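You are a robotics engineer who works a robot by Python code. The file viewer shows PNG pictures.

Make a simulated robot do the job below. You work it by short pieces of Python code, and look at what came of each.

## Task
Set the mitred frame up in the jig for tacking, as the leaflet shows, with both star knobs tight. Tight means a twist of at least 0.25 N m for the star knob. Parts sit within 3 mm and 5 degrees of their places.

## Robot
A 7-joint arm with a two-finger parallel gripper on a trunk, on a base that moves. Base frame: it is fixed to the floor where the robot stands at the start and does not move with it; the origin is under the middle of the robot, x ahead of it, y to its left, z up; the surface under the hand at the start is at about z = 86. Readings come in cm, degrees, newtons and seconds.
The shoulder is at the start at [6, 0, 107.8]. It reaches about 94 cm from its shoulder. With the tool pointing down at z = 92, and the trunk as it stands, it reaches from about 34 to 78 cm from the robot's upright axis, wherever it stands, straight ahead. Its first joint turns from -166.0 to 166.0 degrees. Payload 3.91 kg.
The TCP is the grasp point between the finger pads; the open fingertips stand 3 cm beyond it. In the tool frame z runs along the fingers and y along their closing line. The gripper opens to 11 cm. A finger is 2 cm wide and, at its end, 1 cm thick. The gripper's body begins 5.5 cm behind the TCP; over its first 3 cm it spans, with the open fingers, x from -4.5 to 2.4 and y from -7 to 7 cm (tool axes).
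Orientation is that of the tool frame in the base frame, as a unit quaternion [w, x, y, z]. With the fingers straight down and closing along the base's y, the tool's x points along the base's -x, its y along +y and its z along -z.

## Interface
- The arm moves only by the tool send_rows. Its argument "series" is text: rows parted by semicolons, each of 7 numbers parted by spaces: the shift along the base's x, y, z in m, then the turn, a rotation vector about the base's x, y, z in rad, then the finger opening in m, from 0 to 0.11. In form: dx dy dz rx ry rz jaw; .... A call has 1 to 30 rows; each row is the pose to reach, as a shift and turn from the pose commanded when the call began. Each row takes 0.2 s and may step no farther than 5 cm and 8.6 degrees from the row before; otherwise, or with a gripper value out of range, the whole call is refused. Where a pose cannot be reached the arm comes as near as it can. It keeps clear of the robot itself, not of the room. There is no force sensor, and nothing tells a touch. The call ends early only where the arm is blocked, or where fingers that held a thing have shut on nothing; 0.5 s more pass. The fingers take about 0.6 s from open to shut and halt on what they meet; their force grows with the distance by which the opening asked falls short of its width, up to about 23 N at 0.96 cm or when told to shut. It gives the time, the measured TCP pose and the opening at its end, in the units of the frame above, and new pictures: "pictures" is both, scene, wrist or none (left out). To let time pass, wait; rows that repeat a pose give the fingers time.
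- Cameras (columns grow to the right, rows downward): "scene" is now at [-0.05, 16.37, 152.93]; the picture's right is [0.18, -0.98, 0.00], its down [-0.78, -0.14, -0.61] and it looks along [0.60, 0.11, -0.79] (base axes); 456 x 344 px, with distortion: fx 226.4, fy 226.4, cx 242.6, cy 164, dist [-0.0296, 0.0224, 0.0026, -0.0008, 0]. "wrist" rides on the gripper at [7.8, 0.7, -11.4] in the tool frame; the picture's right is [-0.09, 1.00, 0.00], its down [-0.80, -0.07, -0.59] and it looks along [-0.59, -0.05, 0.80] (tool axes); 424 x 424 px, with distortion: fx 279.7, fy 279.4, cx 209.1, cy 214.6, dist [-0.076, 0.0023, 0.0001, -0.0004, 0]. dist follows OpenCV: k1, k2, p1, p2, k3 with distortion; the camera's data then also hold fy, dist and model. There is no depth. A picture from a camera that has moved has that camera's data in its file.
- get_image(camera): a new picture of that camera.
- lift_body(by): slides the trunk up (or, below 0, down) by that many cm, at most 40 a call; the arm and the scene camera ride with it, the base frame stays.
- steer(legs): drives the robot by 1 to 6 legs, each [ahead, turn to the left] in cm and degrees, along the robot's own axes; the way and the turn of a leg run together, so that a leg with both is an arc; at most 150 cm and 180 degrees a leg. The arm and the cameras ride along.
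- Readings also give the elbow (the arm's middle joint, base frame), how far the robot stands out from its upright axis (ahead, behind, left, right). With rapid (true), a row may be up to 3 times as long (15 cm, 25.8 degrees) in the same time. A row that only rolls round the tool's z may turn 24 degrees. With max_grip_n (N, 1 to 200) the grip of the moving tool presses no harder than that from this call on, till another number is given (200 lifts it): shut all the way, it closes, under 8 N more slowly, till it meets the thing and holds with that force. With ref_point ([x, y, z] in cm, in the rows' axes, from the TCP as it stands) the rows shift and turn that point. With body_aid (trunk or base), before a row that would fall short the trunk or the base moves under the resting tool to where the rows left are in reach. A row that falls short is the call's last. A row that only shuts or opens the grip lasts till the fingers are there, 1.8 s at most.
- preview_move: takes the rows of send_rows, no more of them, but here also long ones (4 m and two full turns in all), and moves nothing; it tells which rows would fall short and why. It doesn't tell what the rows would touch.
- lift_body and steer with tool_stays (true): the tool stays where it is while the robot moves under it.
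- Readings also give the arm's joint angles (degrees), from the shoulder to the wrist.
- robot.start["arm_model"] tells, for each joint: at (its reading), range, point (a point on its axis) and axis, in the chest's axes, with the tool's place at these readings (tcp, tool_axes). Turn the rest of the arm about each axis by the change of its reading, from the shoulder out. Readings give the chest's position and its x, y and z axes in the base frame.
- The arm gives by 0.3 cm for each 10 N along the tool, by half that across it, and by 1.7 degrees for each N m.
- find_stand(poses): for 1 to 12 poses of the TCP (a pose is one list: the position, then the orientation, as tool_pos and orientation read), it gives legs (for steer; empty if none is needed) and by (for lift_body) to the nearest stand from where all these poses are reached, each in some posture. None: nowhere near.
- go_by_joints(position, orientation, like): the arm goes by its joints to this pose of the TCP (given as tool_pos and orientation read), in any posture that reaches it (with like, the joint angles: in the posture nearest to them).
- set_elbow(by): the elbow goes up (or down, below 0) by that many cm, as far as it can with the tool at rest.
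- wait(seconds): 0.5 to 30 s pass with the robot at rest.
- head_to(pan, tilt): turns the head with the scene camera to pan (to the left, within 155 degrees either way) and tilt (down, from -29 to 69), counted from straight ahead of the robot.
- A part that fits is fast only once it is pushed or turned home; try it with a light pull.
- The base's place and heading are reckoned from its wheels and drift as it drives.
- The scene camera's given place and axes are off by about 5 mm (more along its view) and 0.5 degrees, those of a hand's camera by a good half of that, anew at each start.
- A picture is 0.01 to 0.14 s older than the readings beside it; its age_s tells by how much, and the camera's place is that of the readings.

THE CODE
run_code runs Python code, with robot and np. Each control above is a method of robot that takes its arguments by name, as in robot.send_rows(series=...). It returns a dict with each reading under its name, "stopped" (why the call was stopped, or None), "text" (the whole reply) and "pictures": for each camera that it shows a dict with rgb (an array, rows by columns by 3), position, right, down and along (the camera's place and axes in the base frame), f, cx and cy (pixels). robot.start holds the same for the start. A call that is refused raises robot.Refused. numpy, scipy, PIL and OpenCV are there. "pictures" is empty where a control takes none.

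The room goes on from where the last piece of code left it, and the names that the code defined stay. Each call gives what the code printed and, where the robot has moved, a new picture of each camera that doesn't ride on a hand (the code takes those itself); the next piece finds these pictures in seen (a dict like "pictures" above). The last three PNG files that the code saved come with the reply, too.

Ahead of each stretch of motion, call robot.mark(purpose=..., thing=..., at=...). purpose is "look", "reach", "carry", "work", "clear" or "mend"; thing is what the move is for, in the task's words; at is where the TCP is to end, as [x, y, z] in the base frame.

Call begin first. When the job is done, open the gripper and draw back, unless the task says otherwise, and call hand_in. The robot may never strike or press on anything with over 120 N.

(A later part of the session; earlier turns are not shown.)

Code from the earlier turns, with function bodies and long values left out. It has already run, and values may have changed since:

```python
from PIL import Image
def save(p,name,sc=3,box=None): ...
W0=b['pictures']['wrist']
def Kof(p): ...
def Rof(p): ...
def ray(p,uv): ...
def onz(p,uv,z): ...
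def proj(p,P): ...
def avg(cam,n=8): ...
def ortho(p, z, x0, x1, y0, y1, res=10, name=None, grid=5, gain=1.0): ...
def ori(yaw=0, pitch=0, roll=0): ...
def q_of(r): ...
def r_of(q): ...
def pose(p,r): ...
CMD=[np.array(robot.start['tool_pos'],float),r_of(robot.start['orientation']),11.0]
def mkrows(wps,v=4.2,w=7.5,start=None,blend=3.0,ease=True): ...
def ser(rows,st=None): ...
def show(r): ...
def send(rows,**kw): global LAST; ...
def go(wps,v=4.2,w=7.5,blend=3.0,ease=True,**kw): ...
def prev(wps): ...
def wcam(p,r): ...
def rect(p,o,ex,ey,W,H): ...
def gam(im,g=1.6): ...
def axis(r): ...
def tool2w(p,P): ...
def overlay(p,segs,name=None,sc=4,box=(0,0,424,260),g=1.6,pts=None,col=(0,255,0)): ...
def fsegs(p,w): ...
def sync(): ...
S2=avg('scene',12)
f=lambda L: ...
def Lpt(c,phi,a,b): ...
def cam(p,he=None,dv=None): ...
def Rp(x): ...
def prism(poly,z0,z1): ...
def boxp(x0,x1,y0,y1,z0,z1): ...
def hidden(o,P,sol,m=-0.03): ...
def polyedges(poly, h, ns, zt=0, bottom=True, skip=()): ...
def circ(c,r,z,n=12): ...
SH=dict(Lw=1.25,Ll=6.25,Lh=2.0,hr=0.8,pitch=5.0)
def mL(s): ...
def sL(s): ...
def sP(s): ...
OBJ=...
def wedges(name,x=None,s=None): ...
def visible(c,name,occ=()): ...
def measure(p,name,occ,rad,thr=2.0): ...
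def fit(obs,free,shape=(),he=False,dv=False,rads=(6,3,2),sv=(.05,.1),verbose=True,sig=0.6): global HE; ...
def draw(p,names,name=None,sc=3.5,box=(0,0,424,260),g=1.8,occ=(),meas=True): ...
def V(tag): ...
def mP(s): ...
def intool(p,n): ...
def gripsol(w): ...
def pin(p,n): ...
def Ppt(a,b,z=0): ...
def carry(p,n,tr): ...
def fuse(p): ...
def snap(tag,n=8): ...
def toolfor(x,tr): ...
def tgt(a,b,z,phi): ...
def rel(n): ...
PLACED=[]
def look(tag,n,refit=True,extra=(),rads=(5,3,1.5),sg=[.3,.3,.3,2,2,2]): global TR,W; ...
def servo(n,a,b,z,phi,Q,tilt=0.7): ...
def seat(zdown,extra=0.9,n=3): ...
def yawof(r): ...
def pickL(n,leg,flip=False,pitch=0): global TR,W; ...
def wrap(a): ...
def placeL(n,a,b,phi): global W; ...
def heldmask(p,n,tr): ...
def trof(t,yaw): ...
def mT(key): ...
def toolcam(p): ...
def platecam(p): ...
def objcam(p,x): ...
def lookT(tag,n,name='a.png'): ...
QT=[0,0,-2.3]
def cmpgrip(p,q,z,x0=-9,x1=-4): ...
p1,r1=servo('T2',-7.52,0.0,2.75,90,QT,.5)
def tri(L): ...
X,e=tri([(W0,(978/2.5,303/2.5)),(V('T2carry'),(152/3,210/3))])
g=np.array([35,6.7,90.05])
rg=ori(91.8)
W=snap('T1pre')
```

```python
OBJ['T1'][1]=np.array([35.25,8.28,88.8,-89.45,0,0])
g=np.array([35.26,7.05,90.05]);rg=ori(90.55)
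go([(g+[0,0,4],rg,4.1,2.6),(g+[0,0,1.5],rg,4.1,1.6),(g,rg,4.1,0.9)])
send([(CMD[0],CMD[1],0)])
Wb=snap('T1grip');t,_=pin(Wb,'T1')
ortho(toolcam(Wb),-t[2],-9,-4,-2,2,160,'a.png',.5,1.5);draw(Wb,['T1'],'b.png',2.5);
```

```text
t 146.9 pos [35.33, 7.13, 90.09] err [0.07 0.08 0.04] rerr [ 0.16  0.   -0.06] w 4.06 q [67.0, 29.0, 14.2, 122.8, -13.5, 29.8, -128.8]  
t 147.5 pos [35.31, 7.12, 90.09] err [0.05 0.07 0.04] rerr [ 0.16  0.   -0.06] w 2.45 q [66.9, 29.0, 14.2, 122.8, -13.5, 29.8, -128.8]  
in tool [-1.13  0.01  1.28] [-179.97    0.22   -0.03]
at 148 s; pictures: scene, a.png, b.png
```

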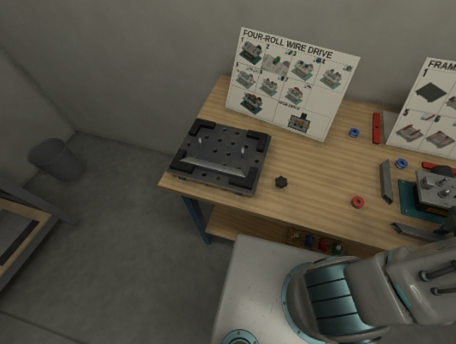

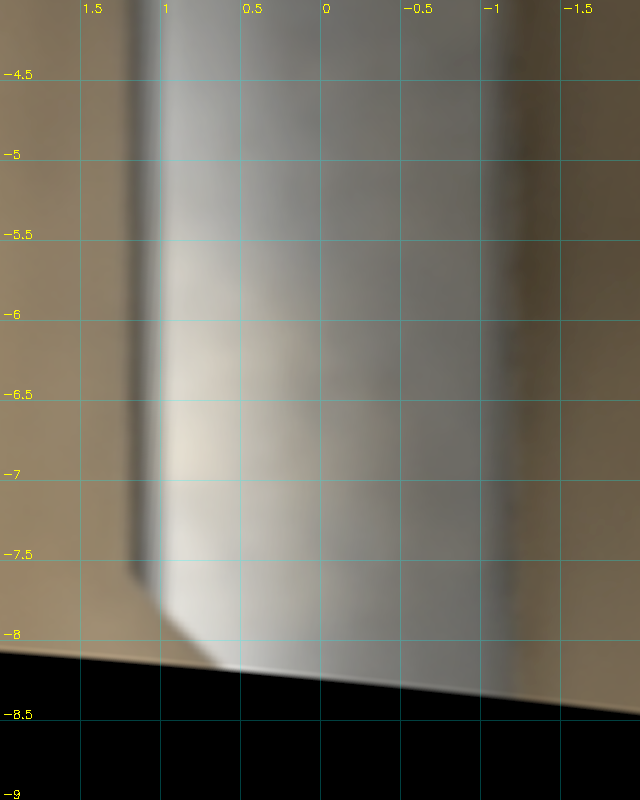

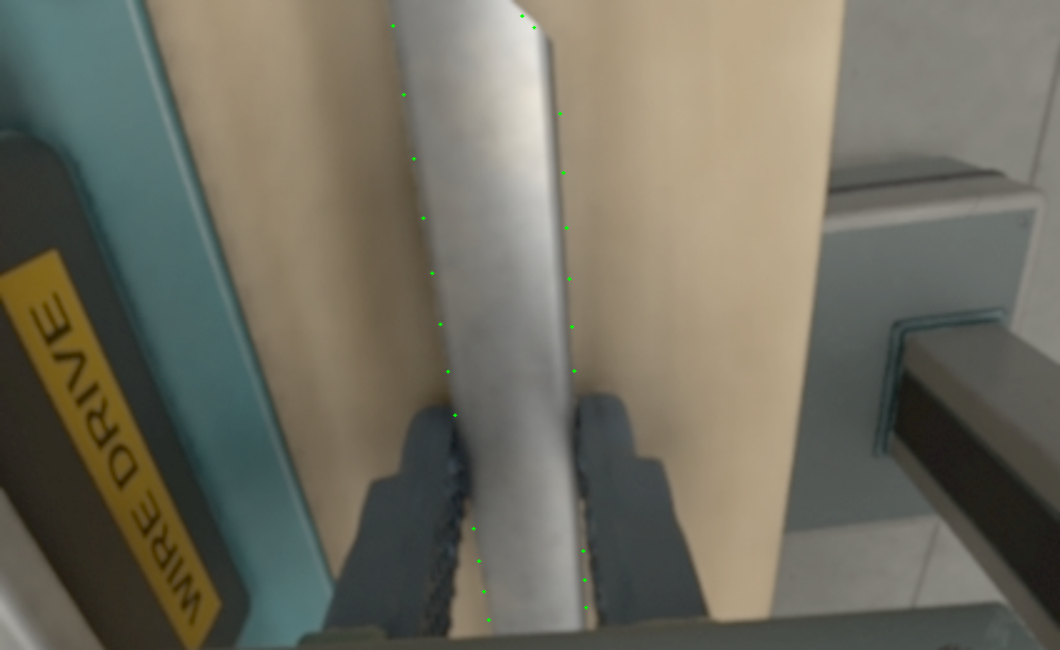

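```python
TR=trof([-1.07,-.02,1.3],180)
p1,r1=toolfor(tgt(7.12,0,2.58,-90),TR);r1=ori(yawof(r1));print(p1,yawof(r1))
robot.mark(purpose='carry',thing='long mitred tube',at=p1.tolist())
go([(CMD[0]+[0,0,2],None,0,1.2),(CMD[0]+[0,1,7],None,0,2.4),((40,30,101),r1,0,3.8),((50,68,100.5),r1,0,4),(p1+[0,0,5],r1,0,2.4),(p1+[0,0,3],r1,0,1.2),(p1+[0,0,2.3],r1,0,.5)],blend=4)
lookT('T1hov','T1');cmpgrip(Wb,W,-1.3)
```

```text
[50.29 75.17 93.55] 91.45014586809052
t 153.6 pos [50.47, 75.36, 95.9] err [0.18 0.19 0.05] rerr [-0.24 -0.08  0.17] w 2.46 q [-13.6, 41.2, 33.7, 93.2, -27.1, 54.1, -30.1]  
 dv [-0.07 -0.02 -0.02  0.    0.03 -0.02] n 84
 by grip [  7.19   0.17   4.91 -89.93  -0.21  -0.06]  seen [  7.19   0.17   4.91 -89.93  -0.21  -0.06]
at 154 s; pictures: scene, a.png, b.png
```

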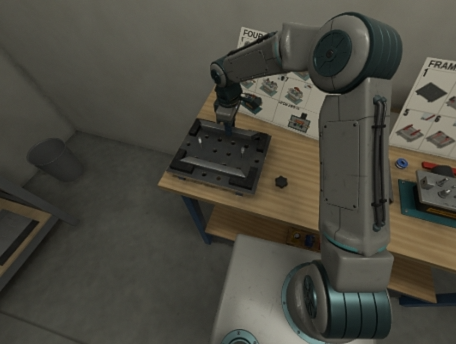

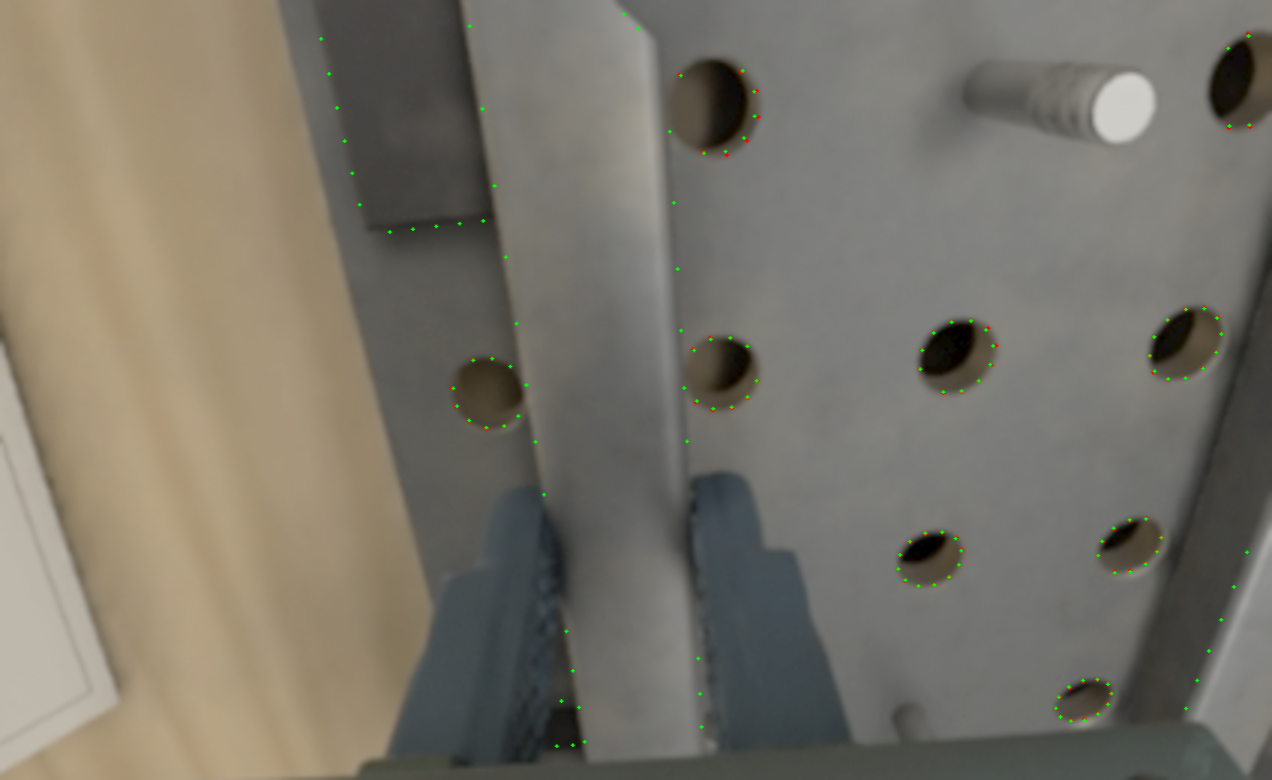

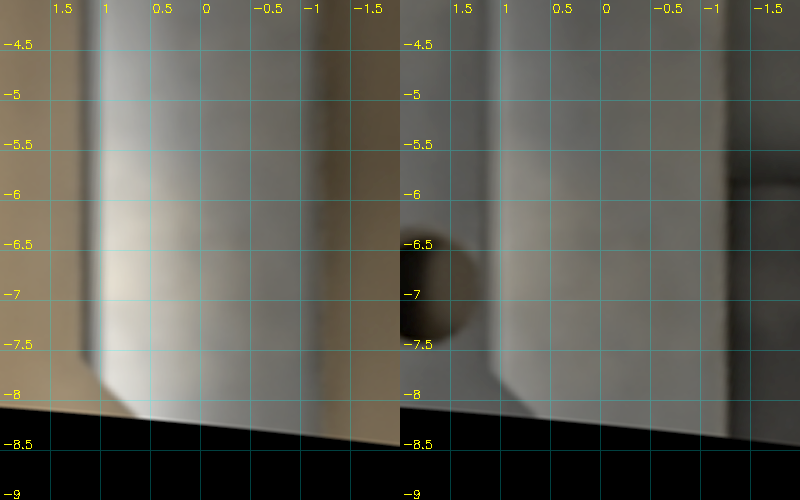

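```python
p1,r1=servo('T1',7.15,0.06,4.5,-90,QT,.5)
go([(p1,r1,0,.3),(p1-[0,0,.75],r1,0,.3)],blend=1.5)
lookT('T1in','T1');cmpgrip(V('T1hov'),W,-1.3,-8.5,0)
```

```text
t 154.7 pos [50.21, 75.2, 94.87] err [-0.04  0.14  0.18] rerr [0.14 0.05 0.08] w 2.46 q [-13.4, 41.8, 33.4, 94.2, -27.3, 52.3, -30.0]  
 dv [ 0.05 -0.1  -0.05 -0.01 -0.    0.01] n 71
 by grip [  7.07  -0.02   3.74 -89.98   0.21   0.12]  seen [  7.07  -0.02   3.74 -89.98   0.21   0.12]
at 155 s; pictures: scene, a.png, b.png
```

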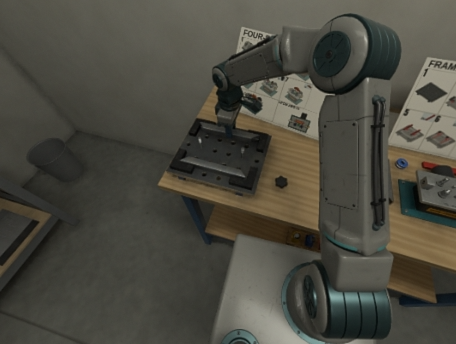

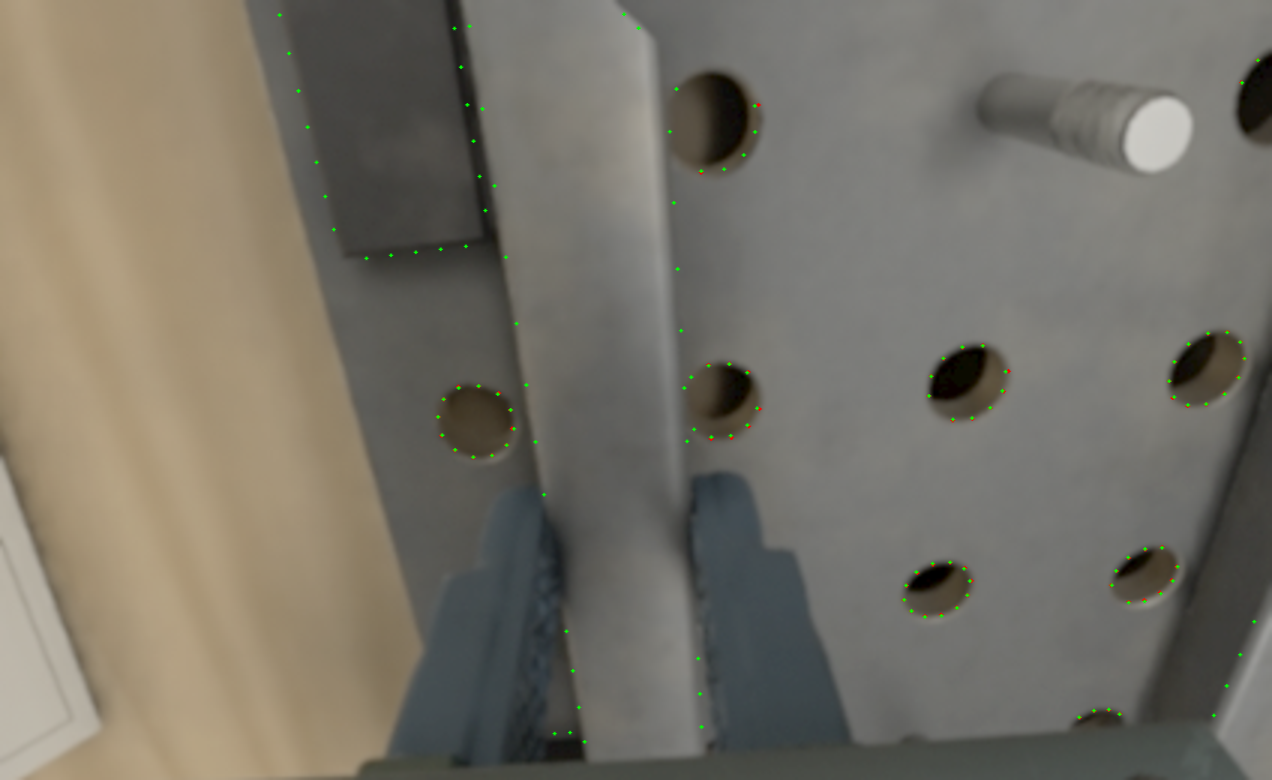

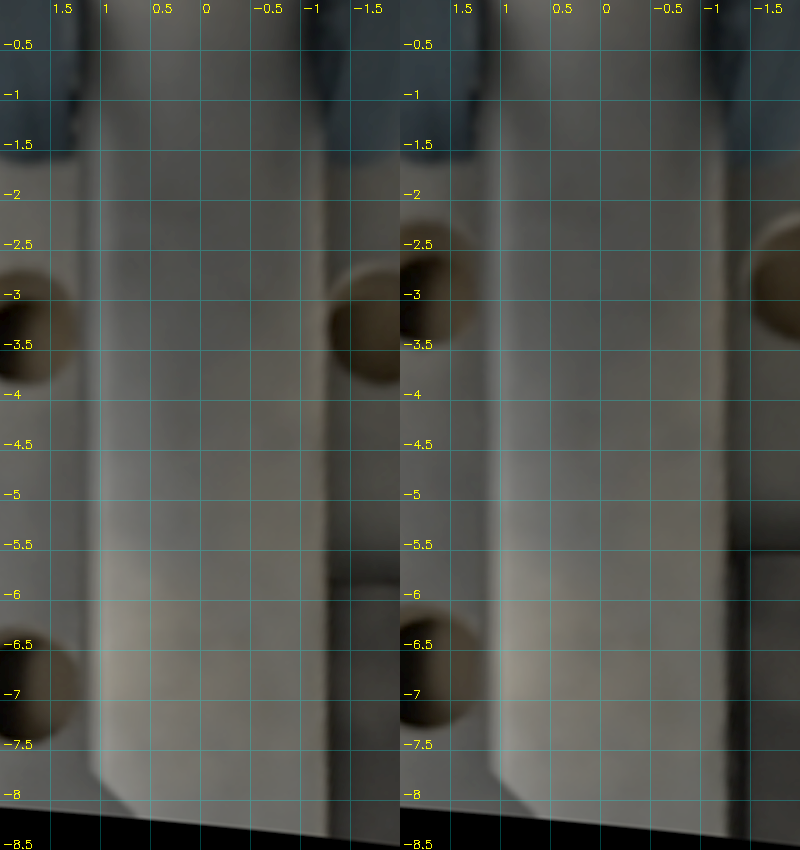

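```python
p1,r1=servo('T1',7.5,0.0,2.8,-90,QT,.5)
go([(p1,r1,0,.35),(p1-[0,0,.35],r1,0,.25)],blend=1.5)
lookT('T1set','T1','c.png');e=rel('T1');assert e[2]<2.75
robot.mark(purpose='clear',thing='long mitred tube',at=(CMD[0]+[0,0,6]).tolist())
send([(CMD[0]+[0,0,.1],CMD[1],4.1)]);PLACED.append('T1');OBJ['T1'][1]=tgt(e[0],e[1],2.58,e[3])
OBJ['S1']=['TS',np.array([51,21.2,88.8,182,0,0])]
fit([(V('Dway'),['S1'],[])],{'S1':[1,1,0,3,0,0]},rads=(6,4,2))
x=OBJ['S1'][1];g=np.r_[Lpt(x,x[3],-2.1,0),90.05];rg=ori(x[3]-180)
robot.mark(purpose='reach',thing='short mitred tube',at=g.tolist())
go([(CMD[0]+[0,0,5.5],None,4.1,3),((50,67,101.5),ori(80),4.1),((51,30,101.5),ori(8),4.1),(g+[-2,0,10],rg,4.1)])
W=snap('S1pre')
fit([(W,['S1'],[])],{'S1':[1,1,0,3,0,0]},rads=(7,4,2))
draw(W,['S1'],'a.png',3)
Image.fromarray(np.hstack([ortho(cam(W),88.8,41,62,17,26,50,None,1,1.3),ortho(cam(W),94.9,41,62,11,20,50,None,1,1.3)])).save('b.png')
```

```text
t 156.0 pos [50.63, 75.1, 93.49] err [-0.05  0.01  0.08] rerr [ 0.24  0.12 -0.06] w 2.46 q [-13.8, 43.2, 32.7, 93.7, -28.0, 51.4, -29.8]  
 dv [0.04 0.05 0.01 0.01 0.   0.02] n 64
 by grip [  7.48   0.05   2.57 -90.06   0.25   0.11]  seen [  7.48   0.05   2.57 -90.06   0.25   0.11]
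t 156.7 pos [50.64, 75.11, 93.47] err [-0.04  0.02 -0.04] rerr [ 0.24 -0.05 -0.06] w 4.08 q [-13.9, 43.2, 32.6, 93.7, -28.0, 51.3, -29.8]  
Dway/S1 n35 0.10
S1 [ 51.52  20.84  88.8  182.57   0.     0.  ] sd [0.03 0.02 0.29]
t 160.8 pos [51.95, 20.83, 100.18] err [ 0.34 -0.11  0.13] rerr [0.22 0.23 0.07] w 4.08 q [34.8, 23.1, 9.0, 109.3, -4.6, 48.2, -21.6]  
S1pre/S1 n58 0.46
S1 [ 51.49  20.86  88.8  181.34   0.     0.  ] sd [0.03 0.01 0.17]
at 161 s; pictures: scene, c.png, a.png, b.png
```

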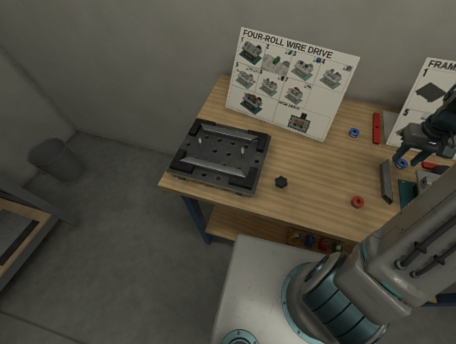

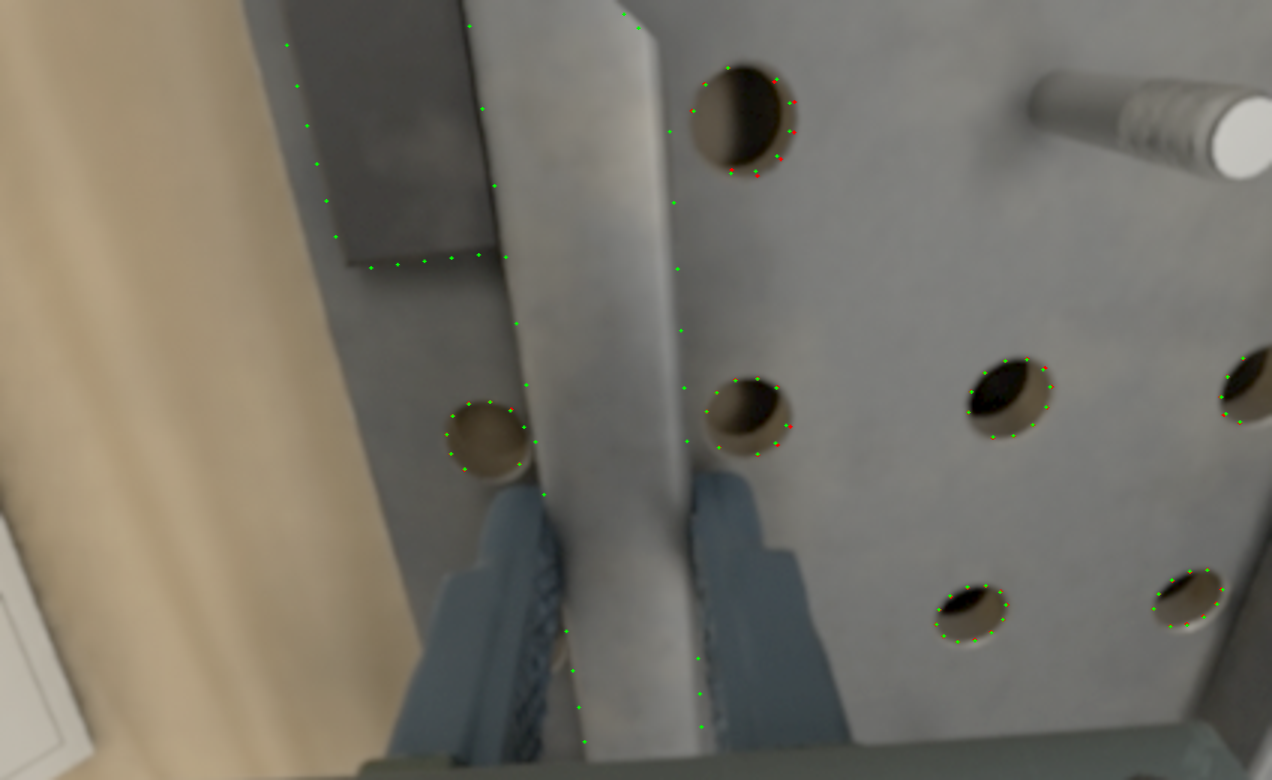

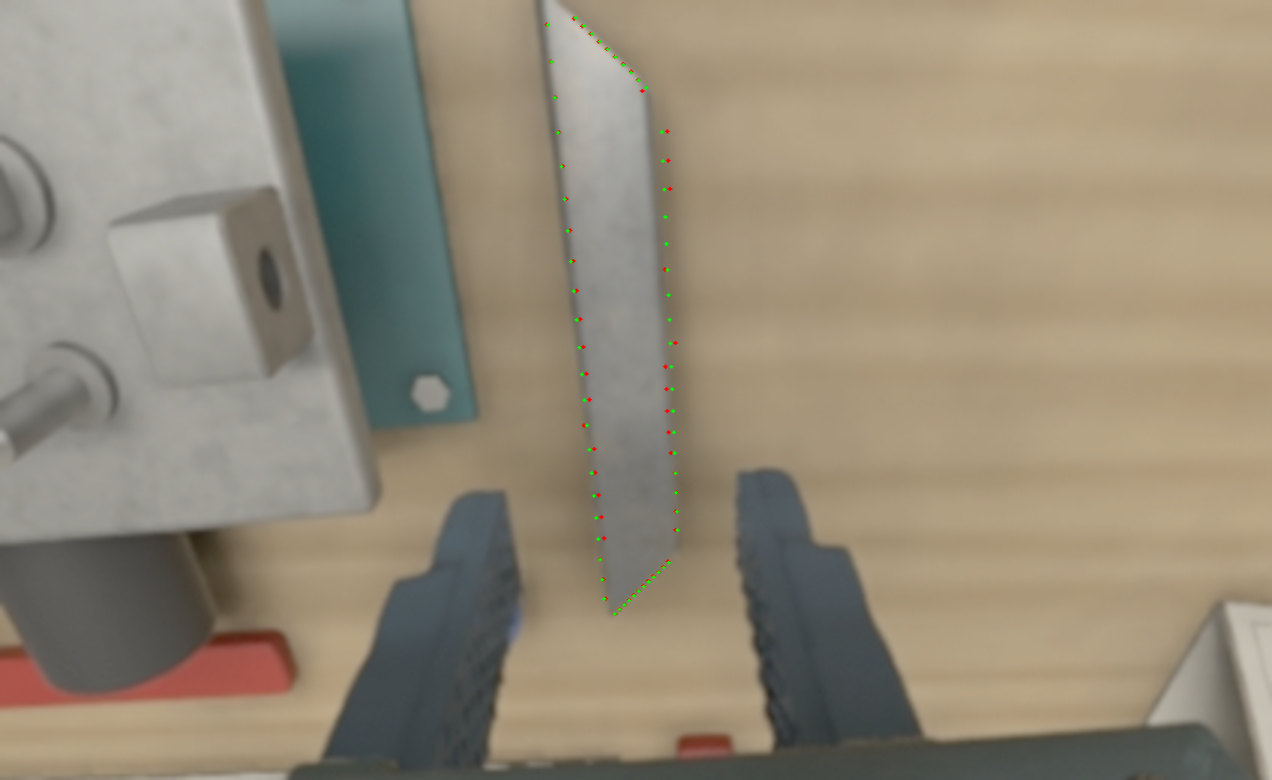

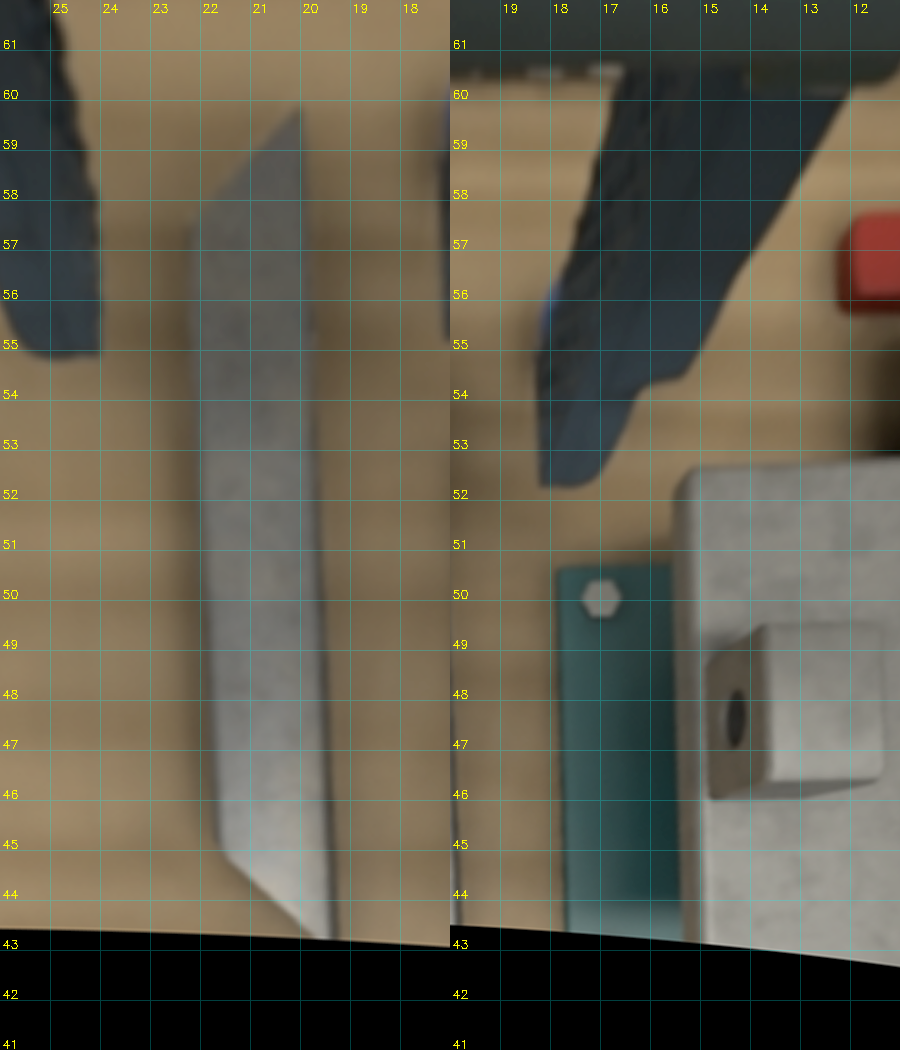

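```python
OBJ['S1'][1]=np.array([51.38,20.81,88.8,182.45,0,0]);x=OBJ['S1'][1]
g=np.r_[Lpt(x,x[3],-2.0,0),90.05];rg=ori(x[3]-180)
go([(g+[0,0,4],rg,4.1,2.6),(g+[0,0,1.5],rg,4.1,1.6),(g,rg,4.1,0.9)])
send([(CMD[0],CMD[1],0)])
Wb=snap('S1grip');t,_=pin(Wb,'S1')
ortho(toolcam(Wb),-t[2],-9,-4,-2,2,160,'a.png',.5,1.5);draw(Wb,['S1'],'b.png',2.5)
Image.fromarray(np.hstack([ortho(cam(p),86.75,48,55,13,19,90,None,.5,1.3) for p in(W,Wb)])).save('c.png')
```

```text
t 162.7 pos [53.33, 20.87, 90.24] err [-0.05 -0.03  0.19] rerr [0.11 0.12 0.19] w 4.08 q [33.2, 34.8, 8.4, 109.9, -8.1, 36.0, -18.0]  
t 163.3 pos [53.33, 20.86, 90.24] err [-0.05 -0.04  0.19] rerr [0.11 0.23 0.19] w 2.45 q [33.2, 34.8, 8.4, 109.8, -8.1, 36.1, -18.0]  
in tool [ 1.97 -0.03  1.39] [179.8   -0.18  -0.17]
at 163 s; pictures: scene, a.png, b.png, c.png
```

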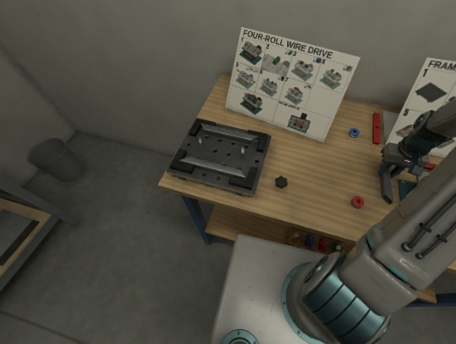

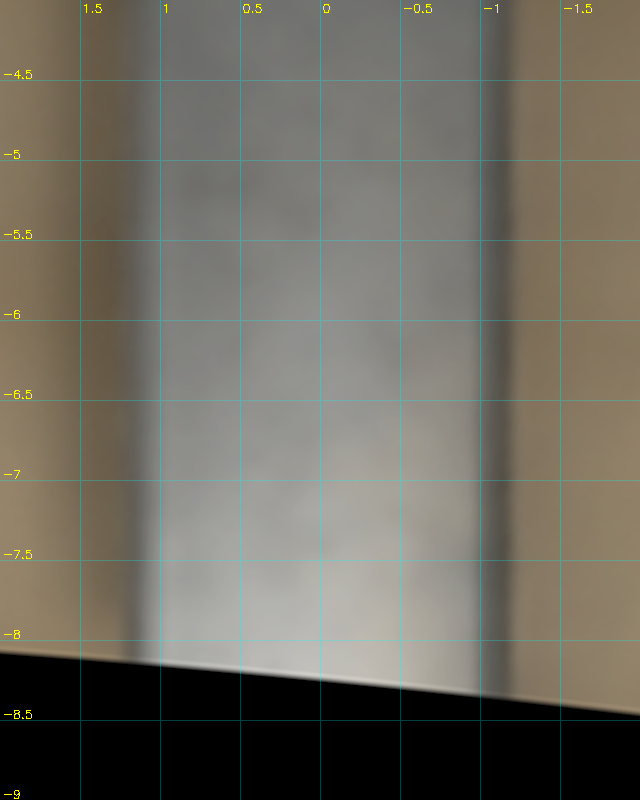

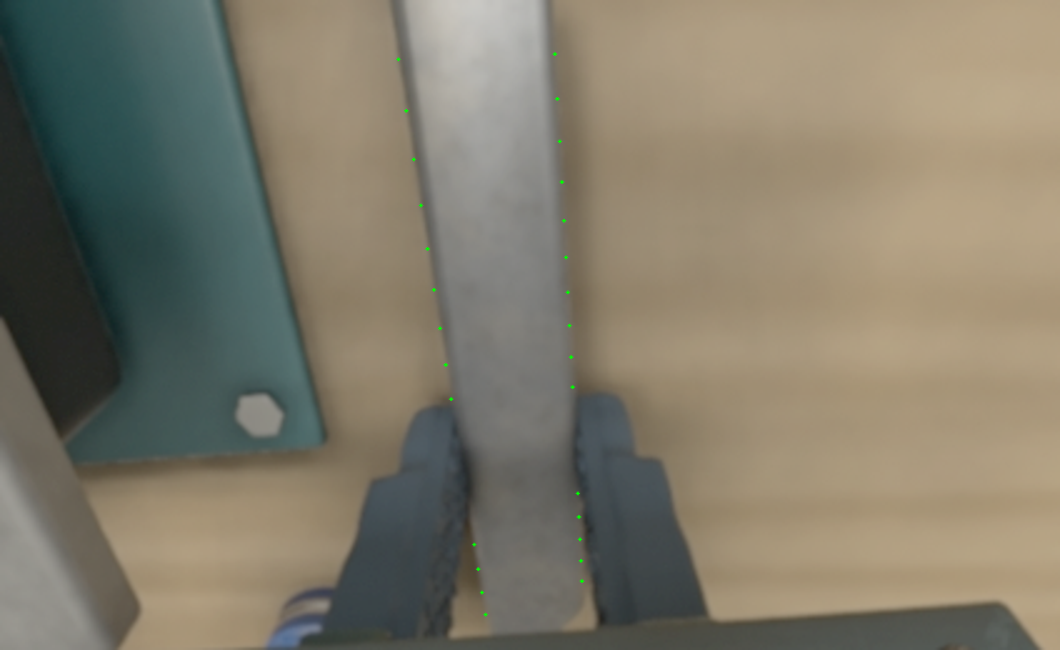

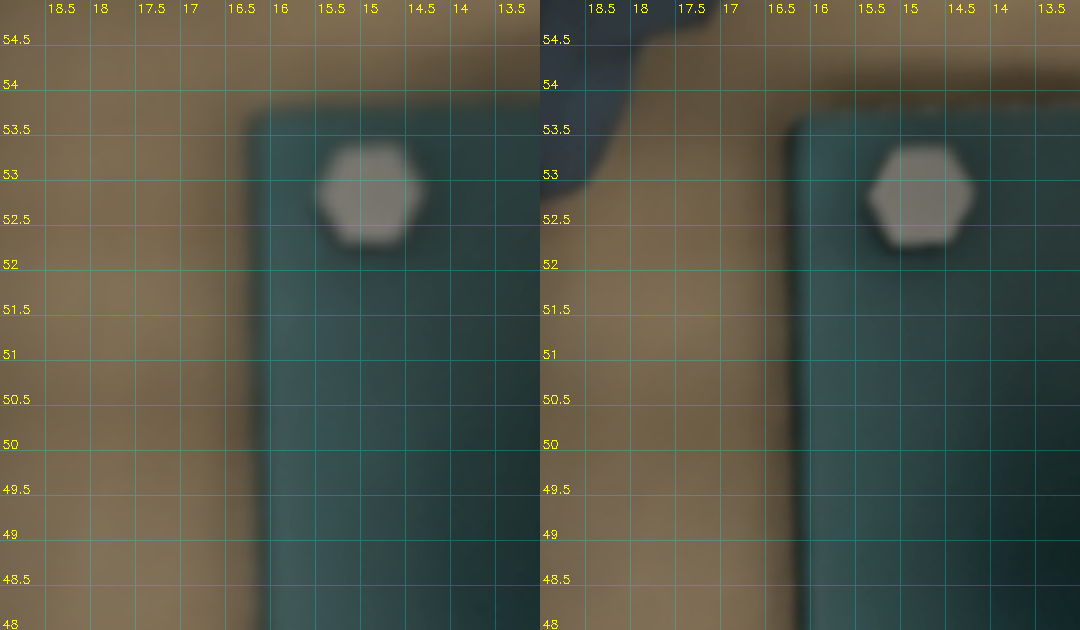

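```python
SH['TS']=8.61
TR=trof([1.97,-.0,1.4],180)
p1,r1=toolfor(tgt(0,-9.9,2.58,180),TR);r1=ori(yawof(r1));print(p1,yawof(r1))
robot.mark(purpose='carry',thing='short mitred tube',at=p1.tolist())
go([(CMD[0]+[0,0,2],None,0,.9)])
W=snap('S1lift');cmpgrip(Wb,W,-1.4,-5,5.5)
```

```text
[45.38 66.21 93.65] 1.4501458680905184
t 164.6 pos [53.45, 20.92, 92.07] err [0.07 0.02 0.02] rerr [0.11 0.12 0.19] w 2.44 q [33.7, 32.7, 8.8, 109.7, -7.6, 38.3, -18.6]
at 165 s; pictures: scene, b.png
```

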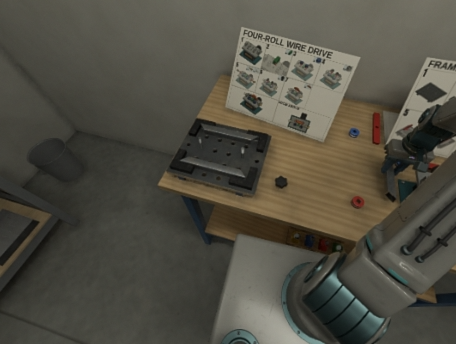

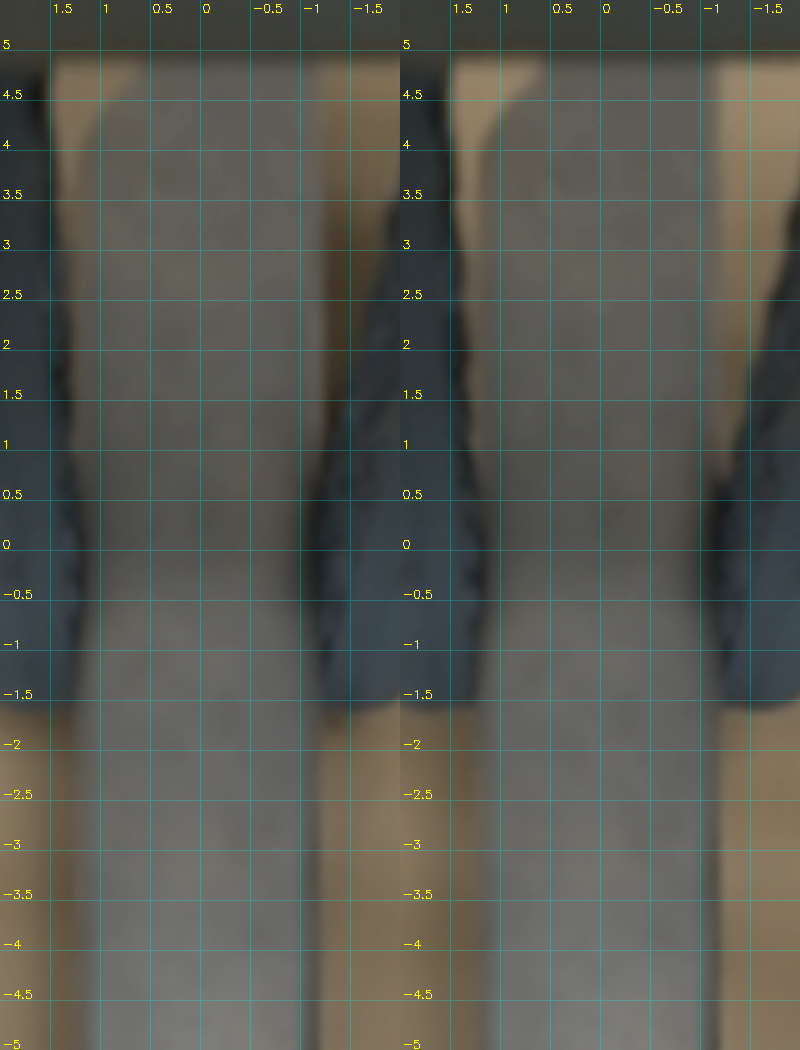

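```python
h=p1+[0,-.15,2.9]
go([(CMD[0]+[0,1,4],None,0,2.2),((50,34,99),r1,0,3.8),(h+[0.3,-4,2.5],r1,0,3.8),(h+[0,-.3,1.0],r1,0,1.6),(h,r1,0,.6)],blend=4)
lookT('S1hov','S1');cmpgrip(Wb,W,-1.4,0,5.5)
ortho(platecam(W),2.58,-8,10,-15,-3,55,'c.png',1,1.6);
```

```text
t 168.8 pos [45.47, 66.04, 96.72] err [ 0.09 -0.02  0.17] rerr [-0.23 -0.12  0.04] w 2.44 q [-15.9, 25.8, 19.7, 113.8, -12.9, 42.4, 46.3]  
 dv [-0.   -0.06 -0.04 -0.01 -0.   -0.03] n 74
 by grip [   0.09  -10.05    5.55 -179.98   -0.18   -0.15]  seen [   0.09  -10.05    5.55 -179.98   -0.18   -0.15]
at 169 s; pictures: scene, a.png, b.png, c.png
```

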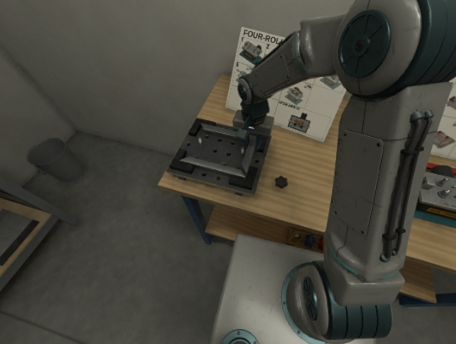

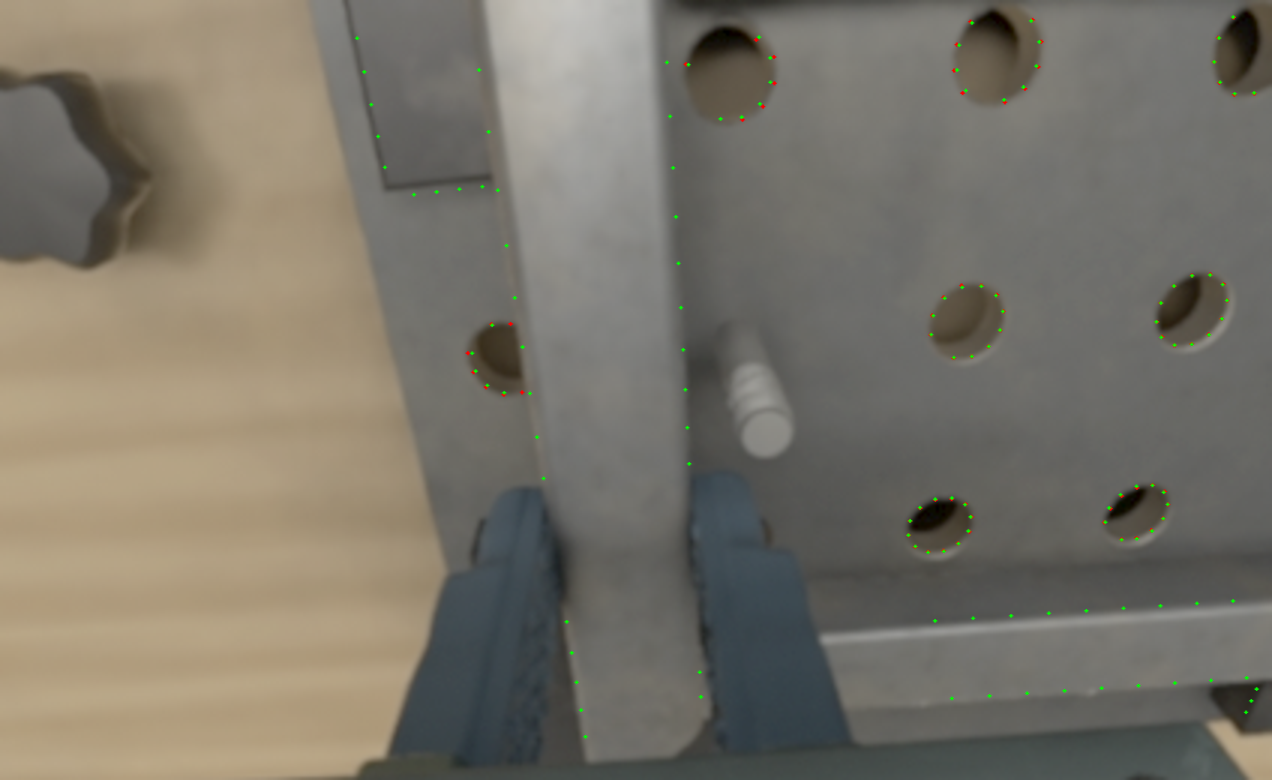

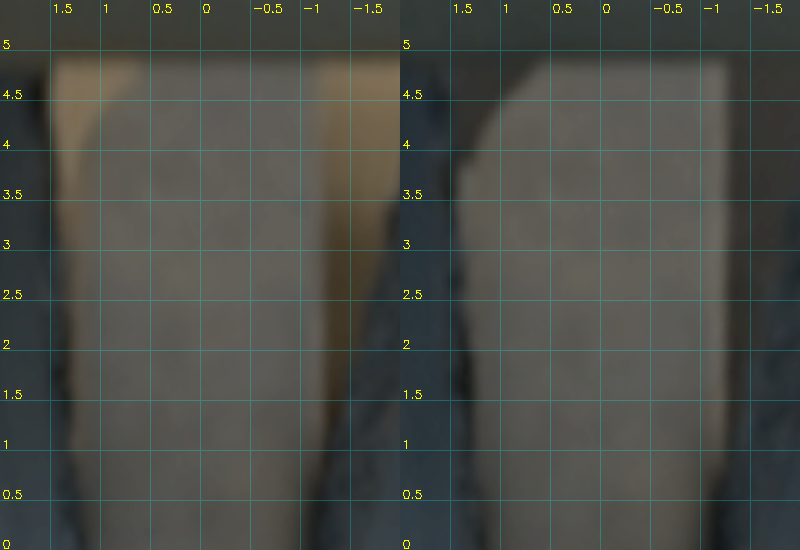

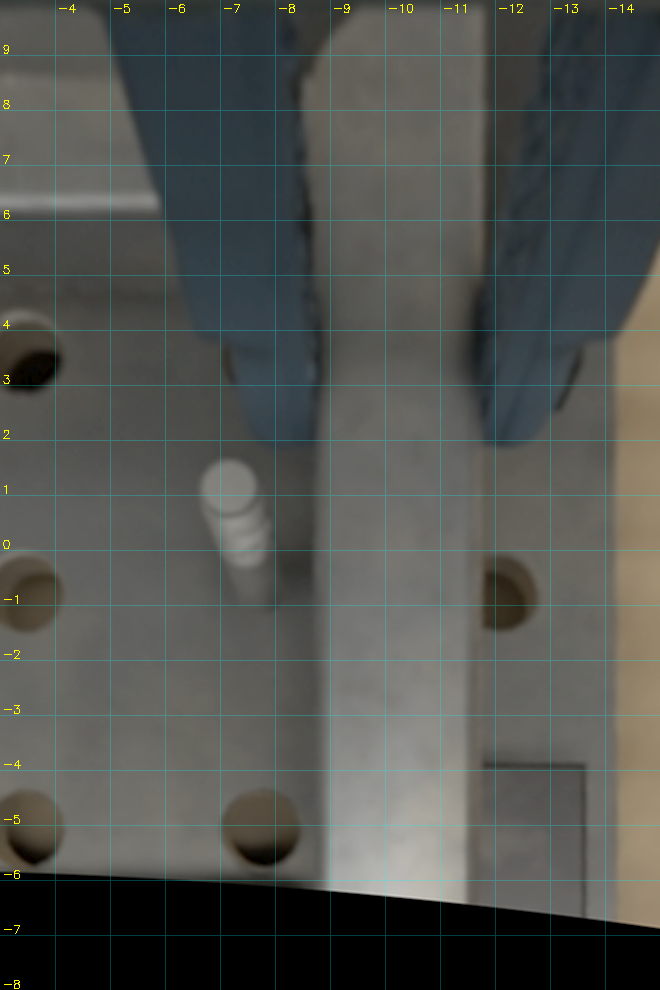

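```python
p1,r1=servo('S1',0.02,-10.0,5.0,180,QT,.5);p2,_=servo('S1',0.02,-9.84,4.68,180,QT,.5)
go([(p1,r1,0,.3),(p2,r1,0,.25)],blend=1)
lookT('S1mid','S1');cmpgrip(V('S1hov'),W,-1.4,0,5.5)
```

```text
t 170.2 pos [45.26, 66.38, 95.91] err [-0.05  0.11  0.23] rerr [-0.32 -0.19  0.06] w 2.44 q [-16.6, 26.7, 19.4, 114.0, -13.3, 41.3, 47.0]  
 dv [ 0.02 -0.07 -0.04 -0.01 -0.   -0.01] n 77
 by grip [  -0.06   -9.77    4.71 -180.02   -0.14   -0.17]  seen [  -0.06   -9.77    4.71 -180.02   -0.14   -0.17]
at 170 s; pictures: scene, a.png, b.png
```

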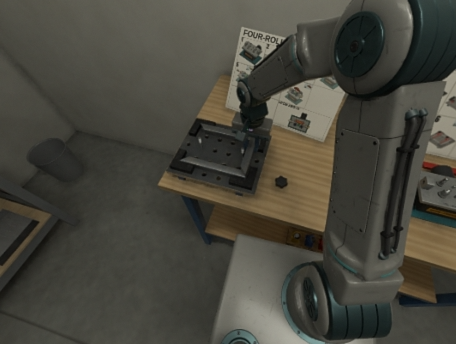

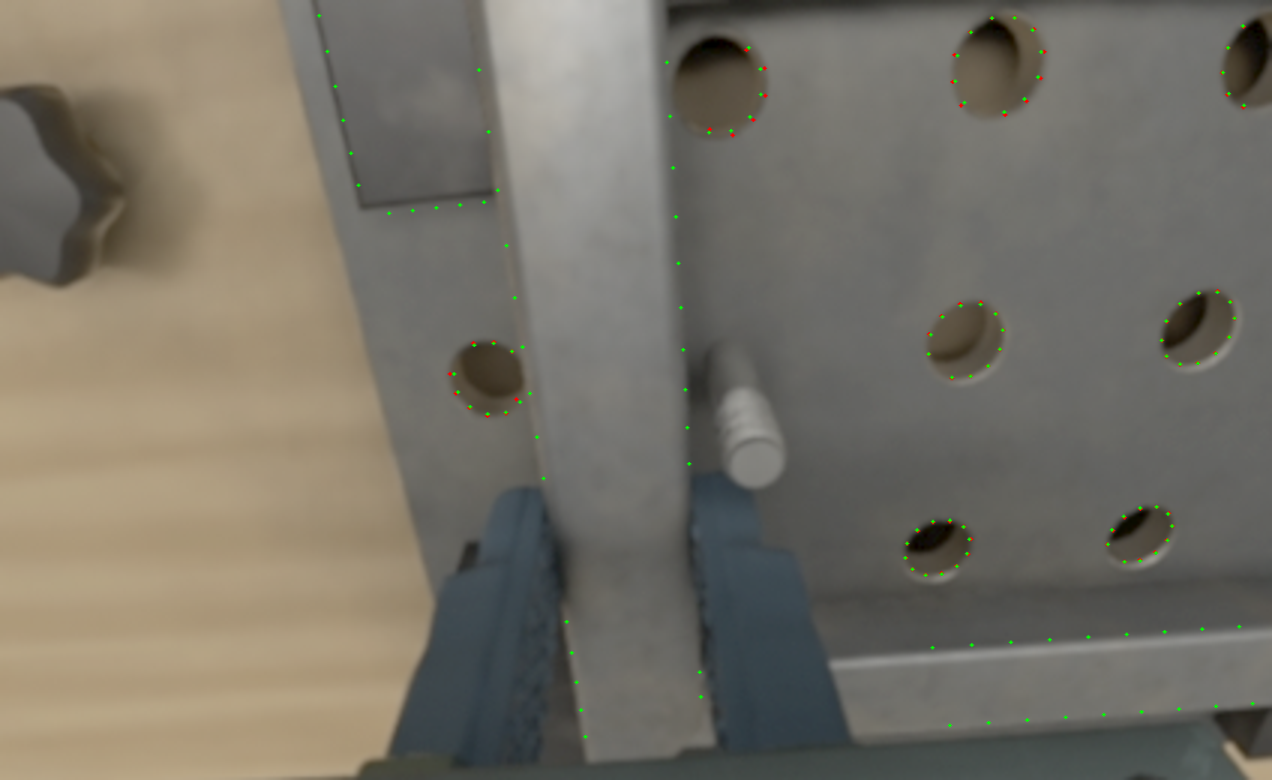

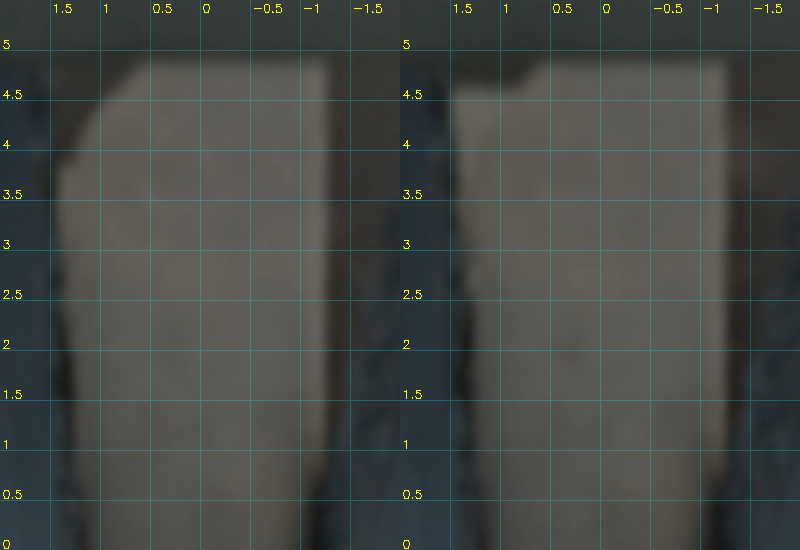

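```python
p1,r1=servo('S1',0,-9.82,3.85,180,QT,.3)
go([(p1,r1,0,.35)],blend=1)
lookT('S1in','S1');cmpgrip(V('S1hov'),W,-1.4,-8,5.5)
```

```text
t 171.3 pos [45.45, 66.27, 94.97] err [0.09 0.04 0.15] rerr [0.09 0.22 0.04] w 2.44 q [-16.2, 27.7, 19.4, 114.0, -13.1, 40.5, 46.4]  
 dv [-0.   -0.04  0.    0.01 -0.    0.  ] n 69
 by grip [   0.07   -9.89    3.83 -179.93    0.22    0.34]  seen [   0.07   -9.89    3.83 -179.93    0.22    0.34]
at 171 s; pictures: scene, a.png, b.png
```

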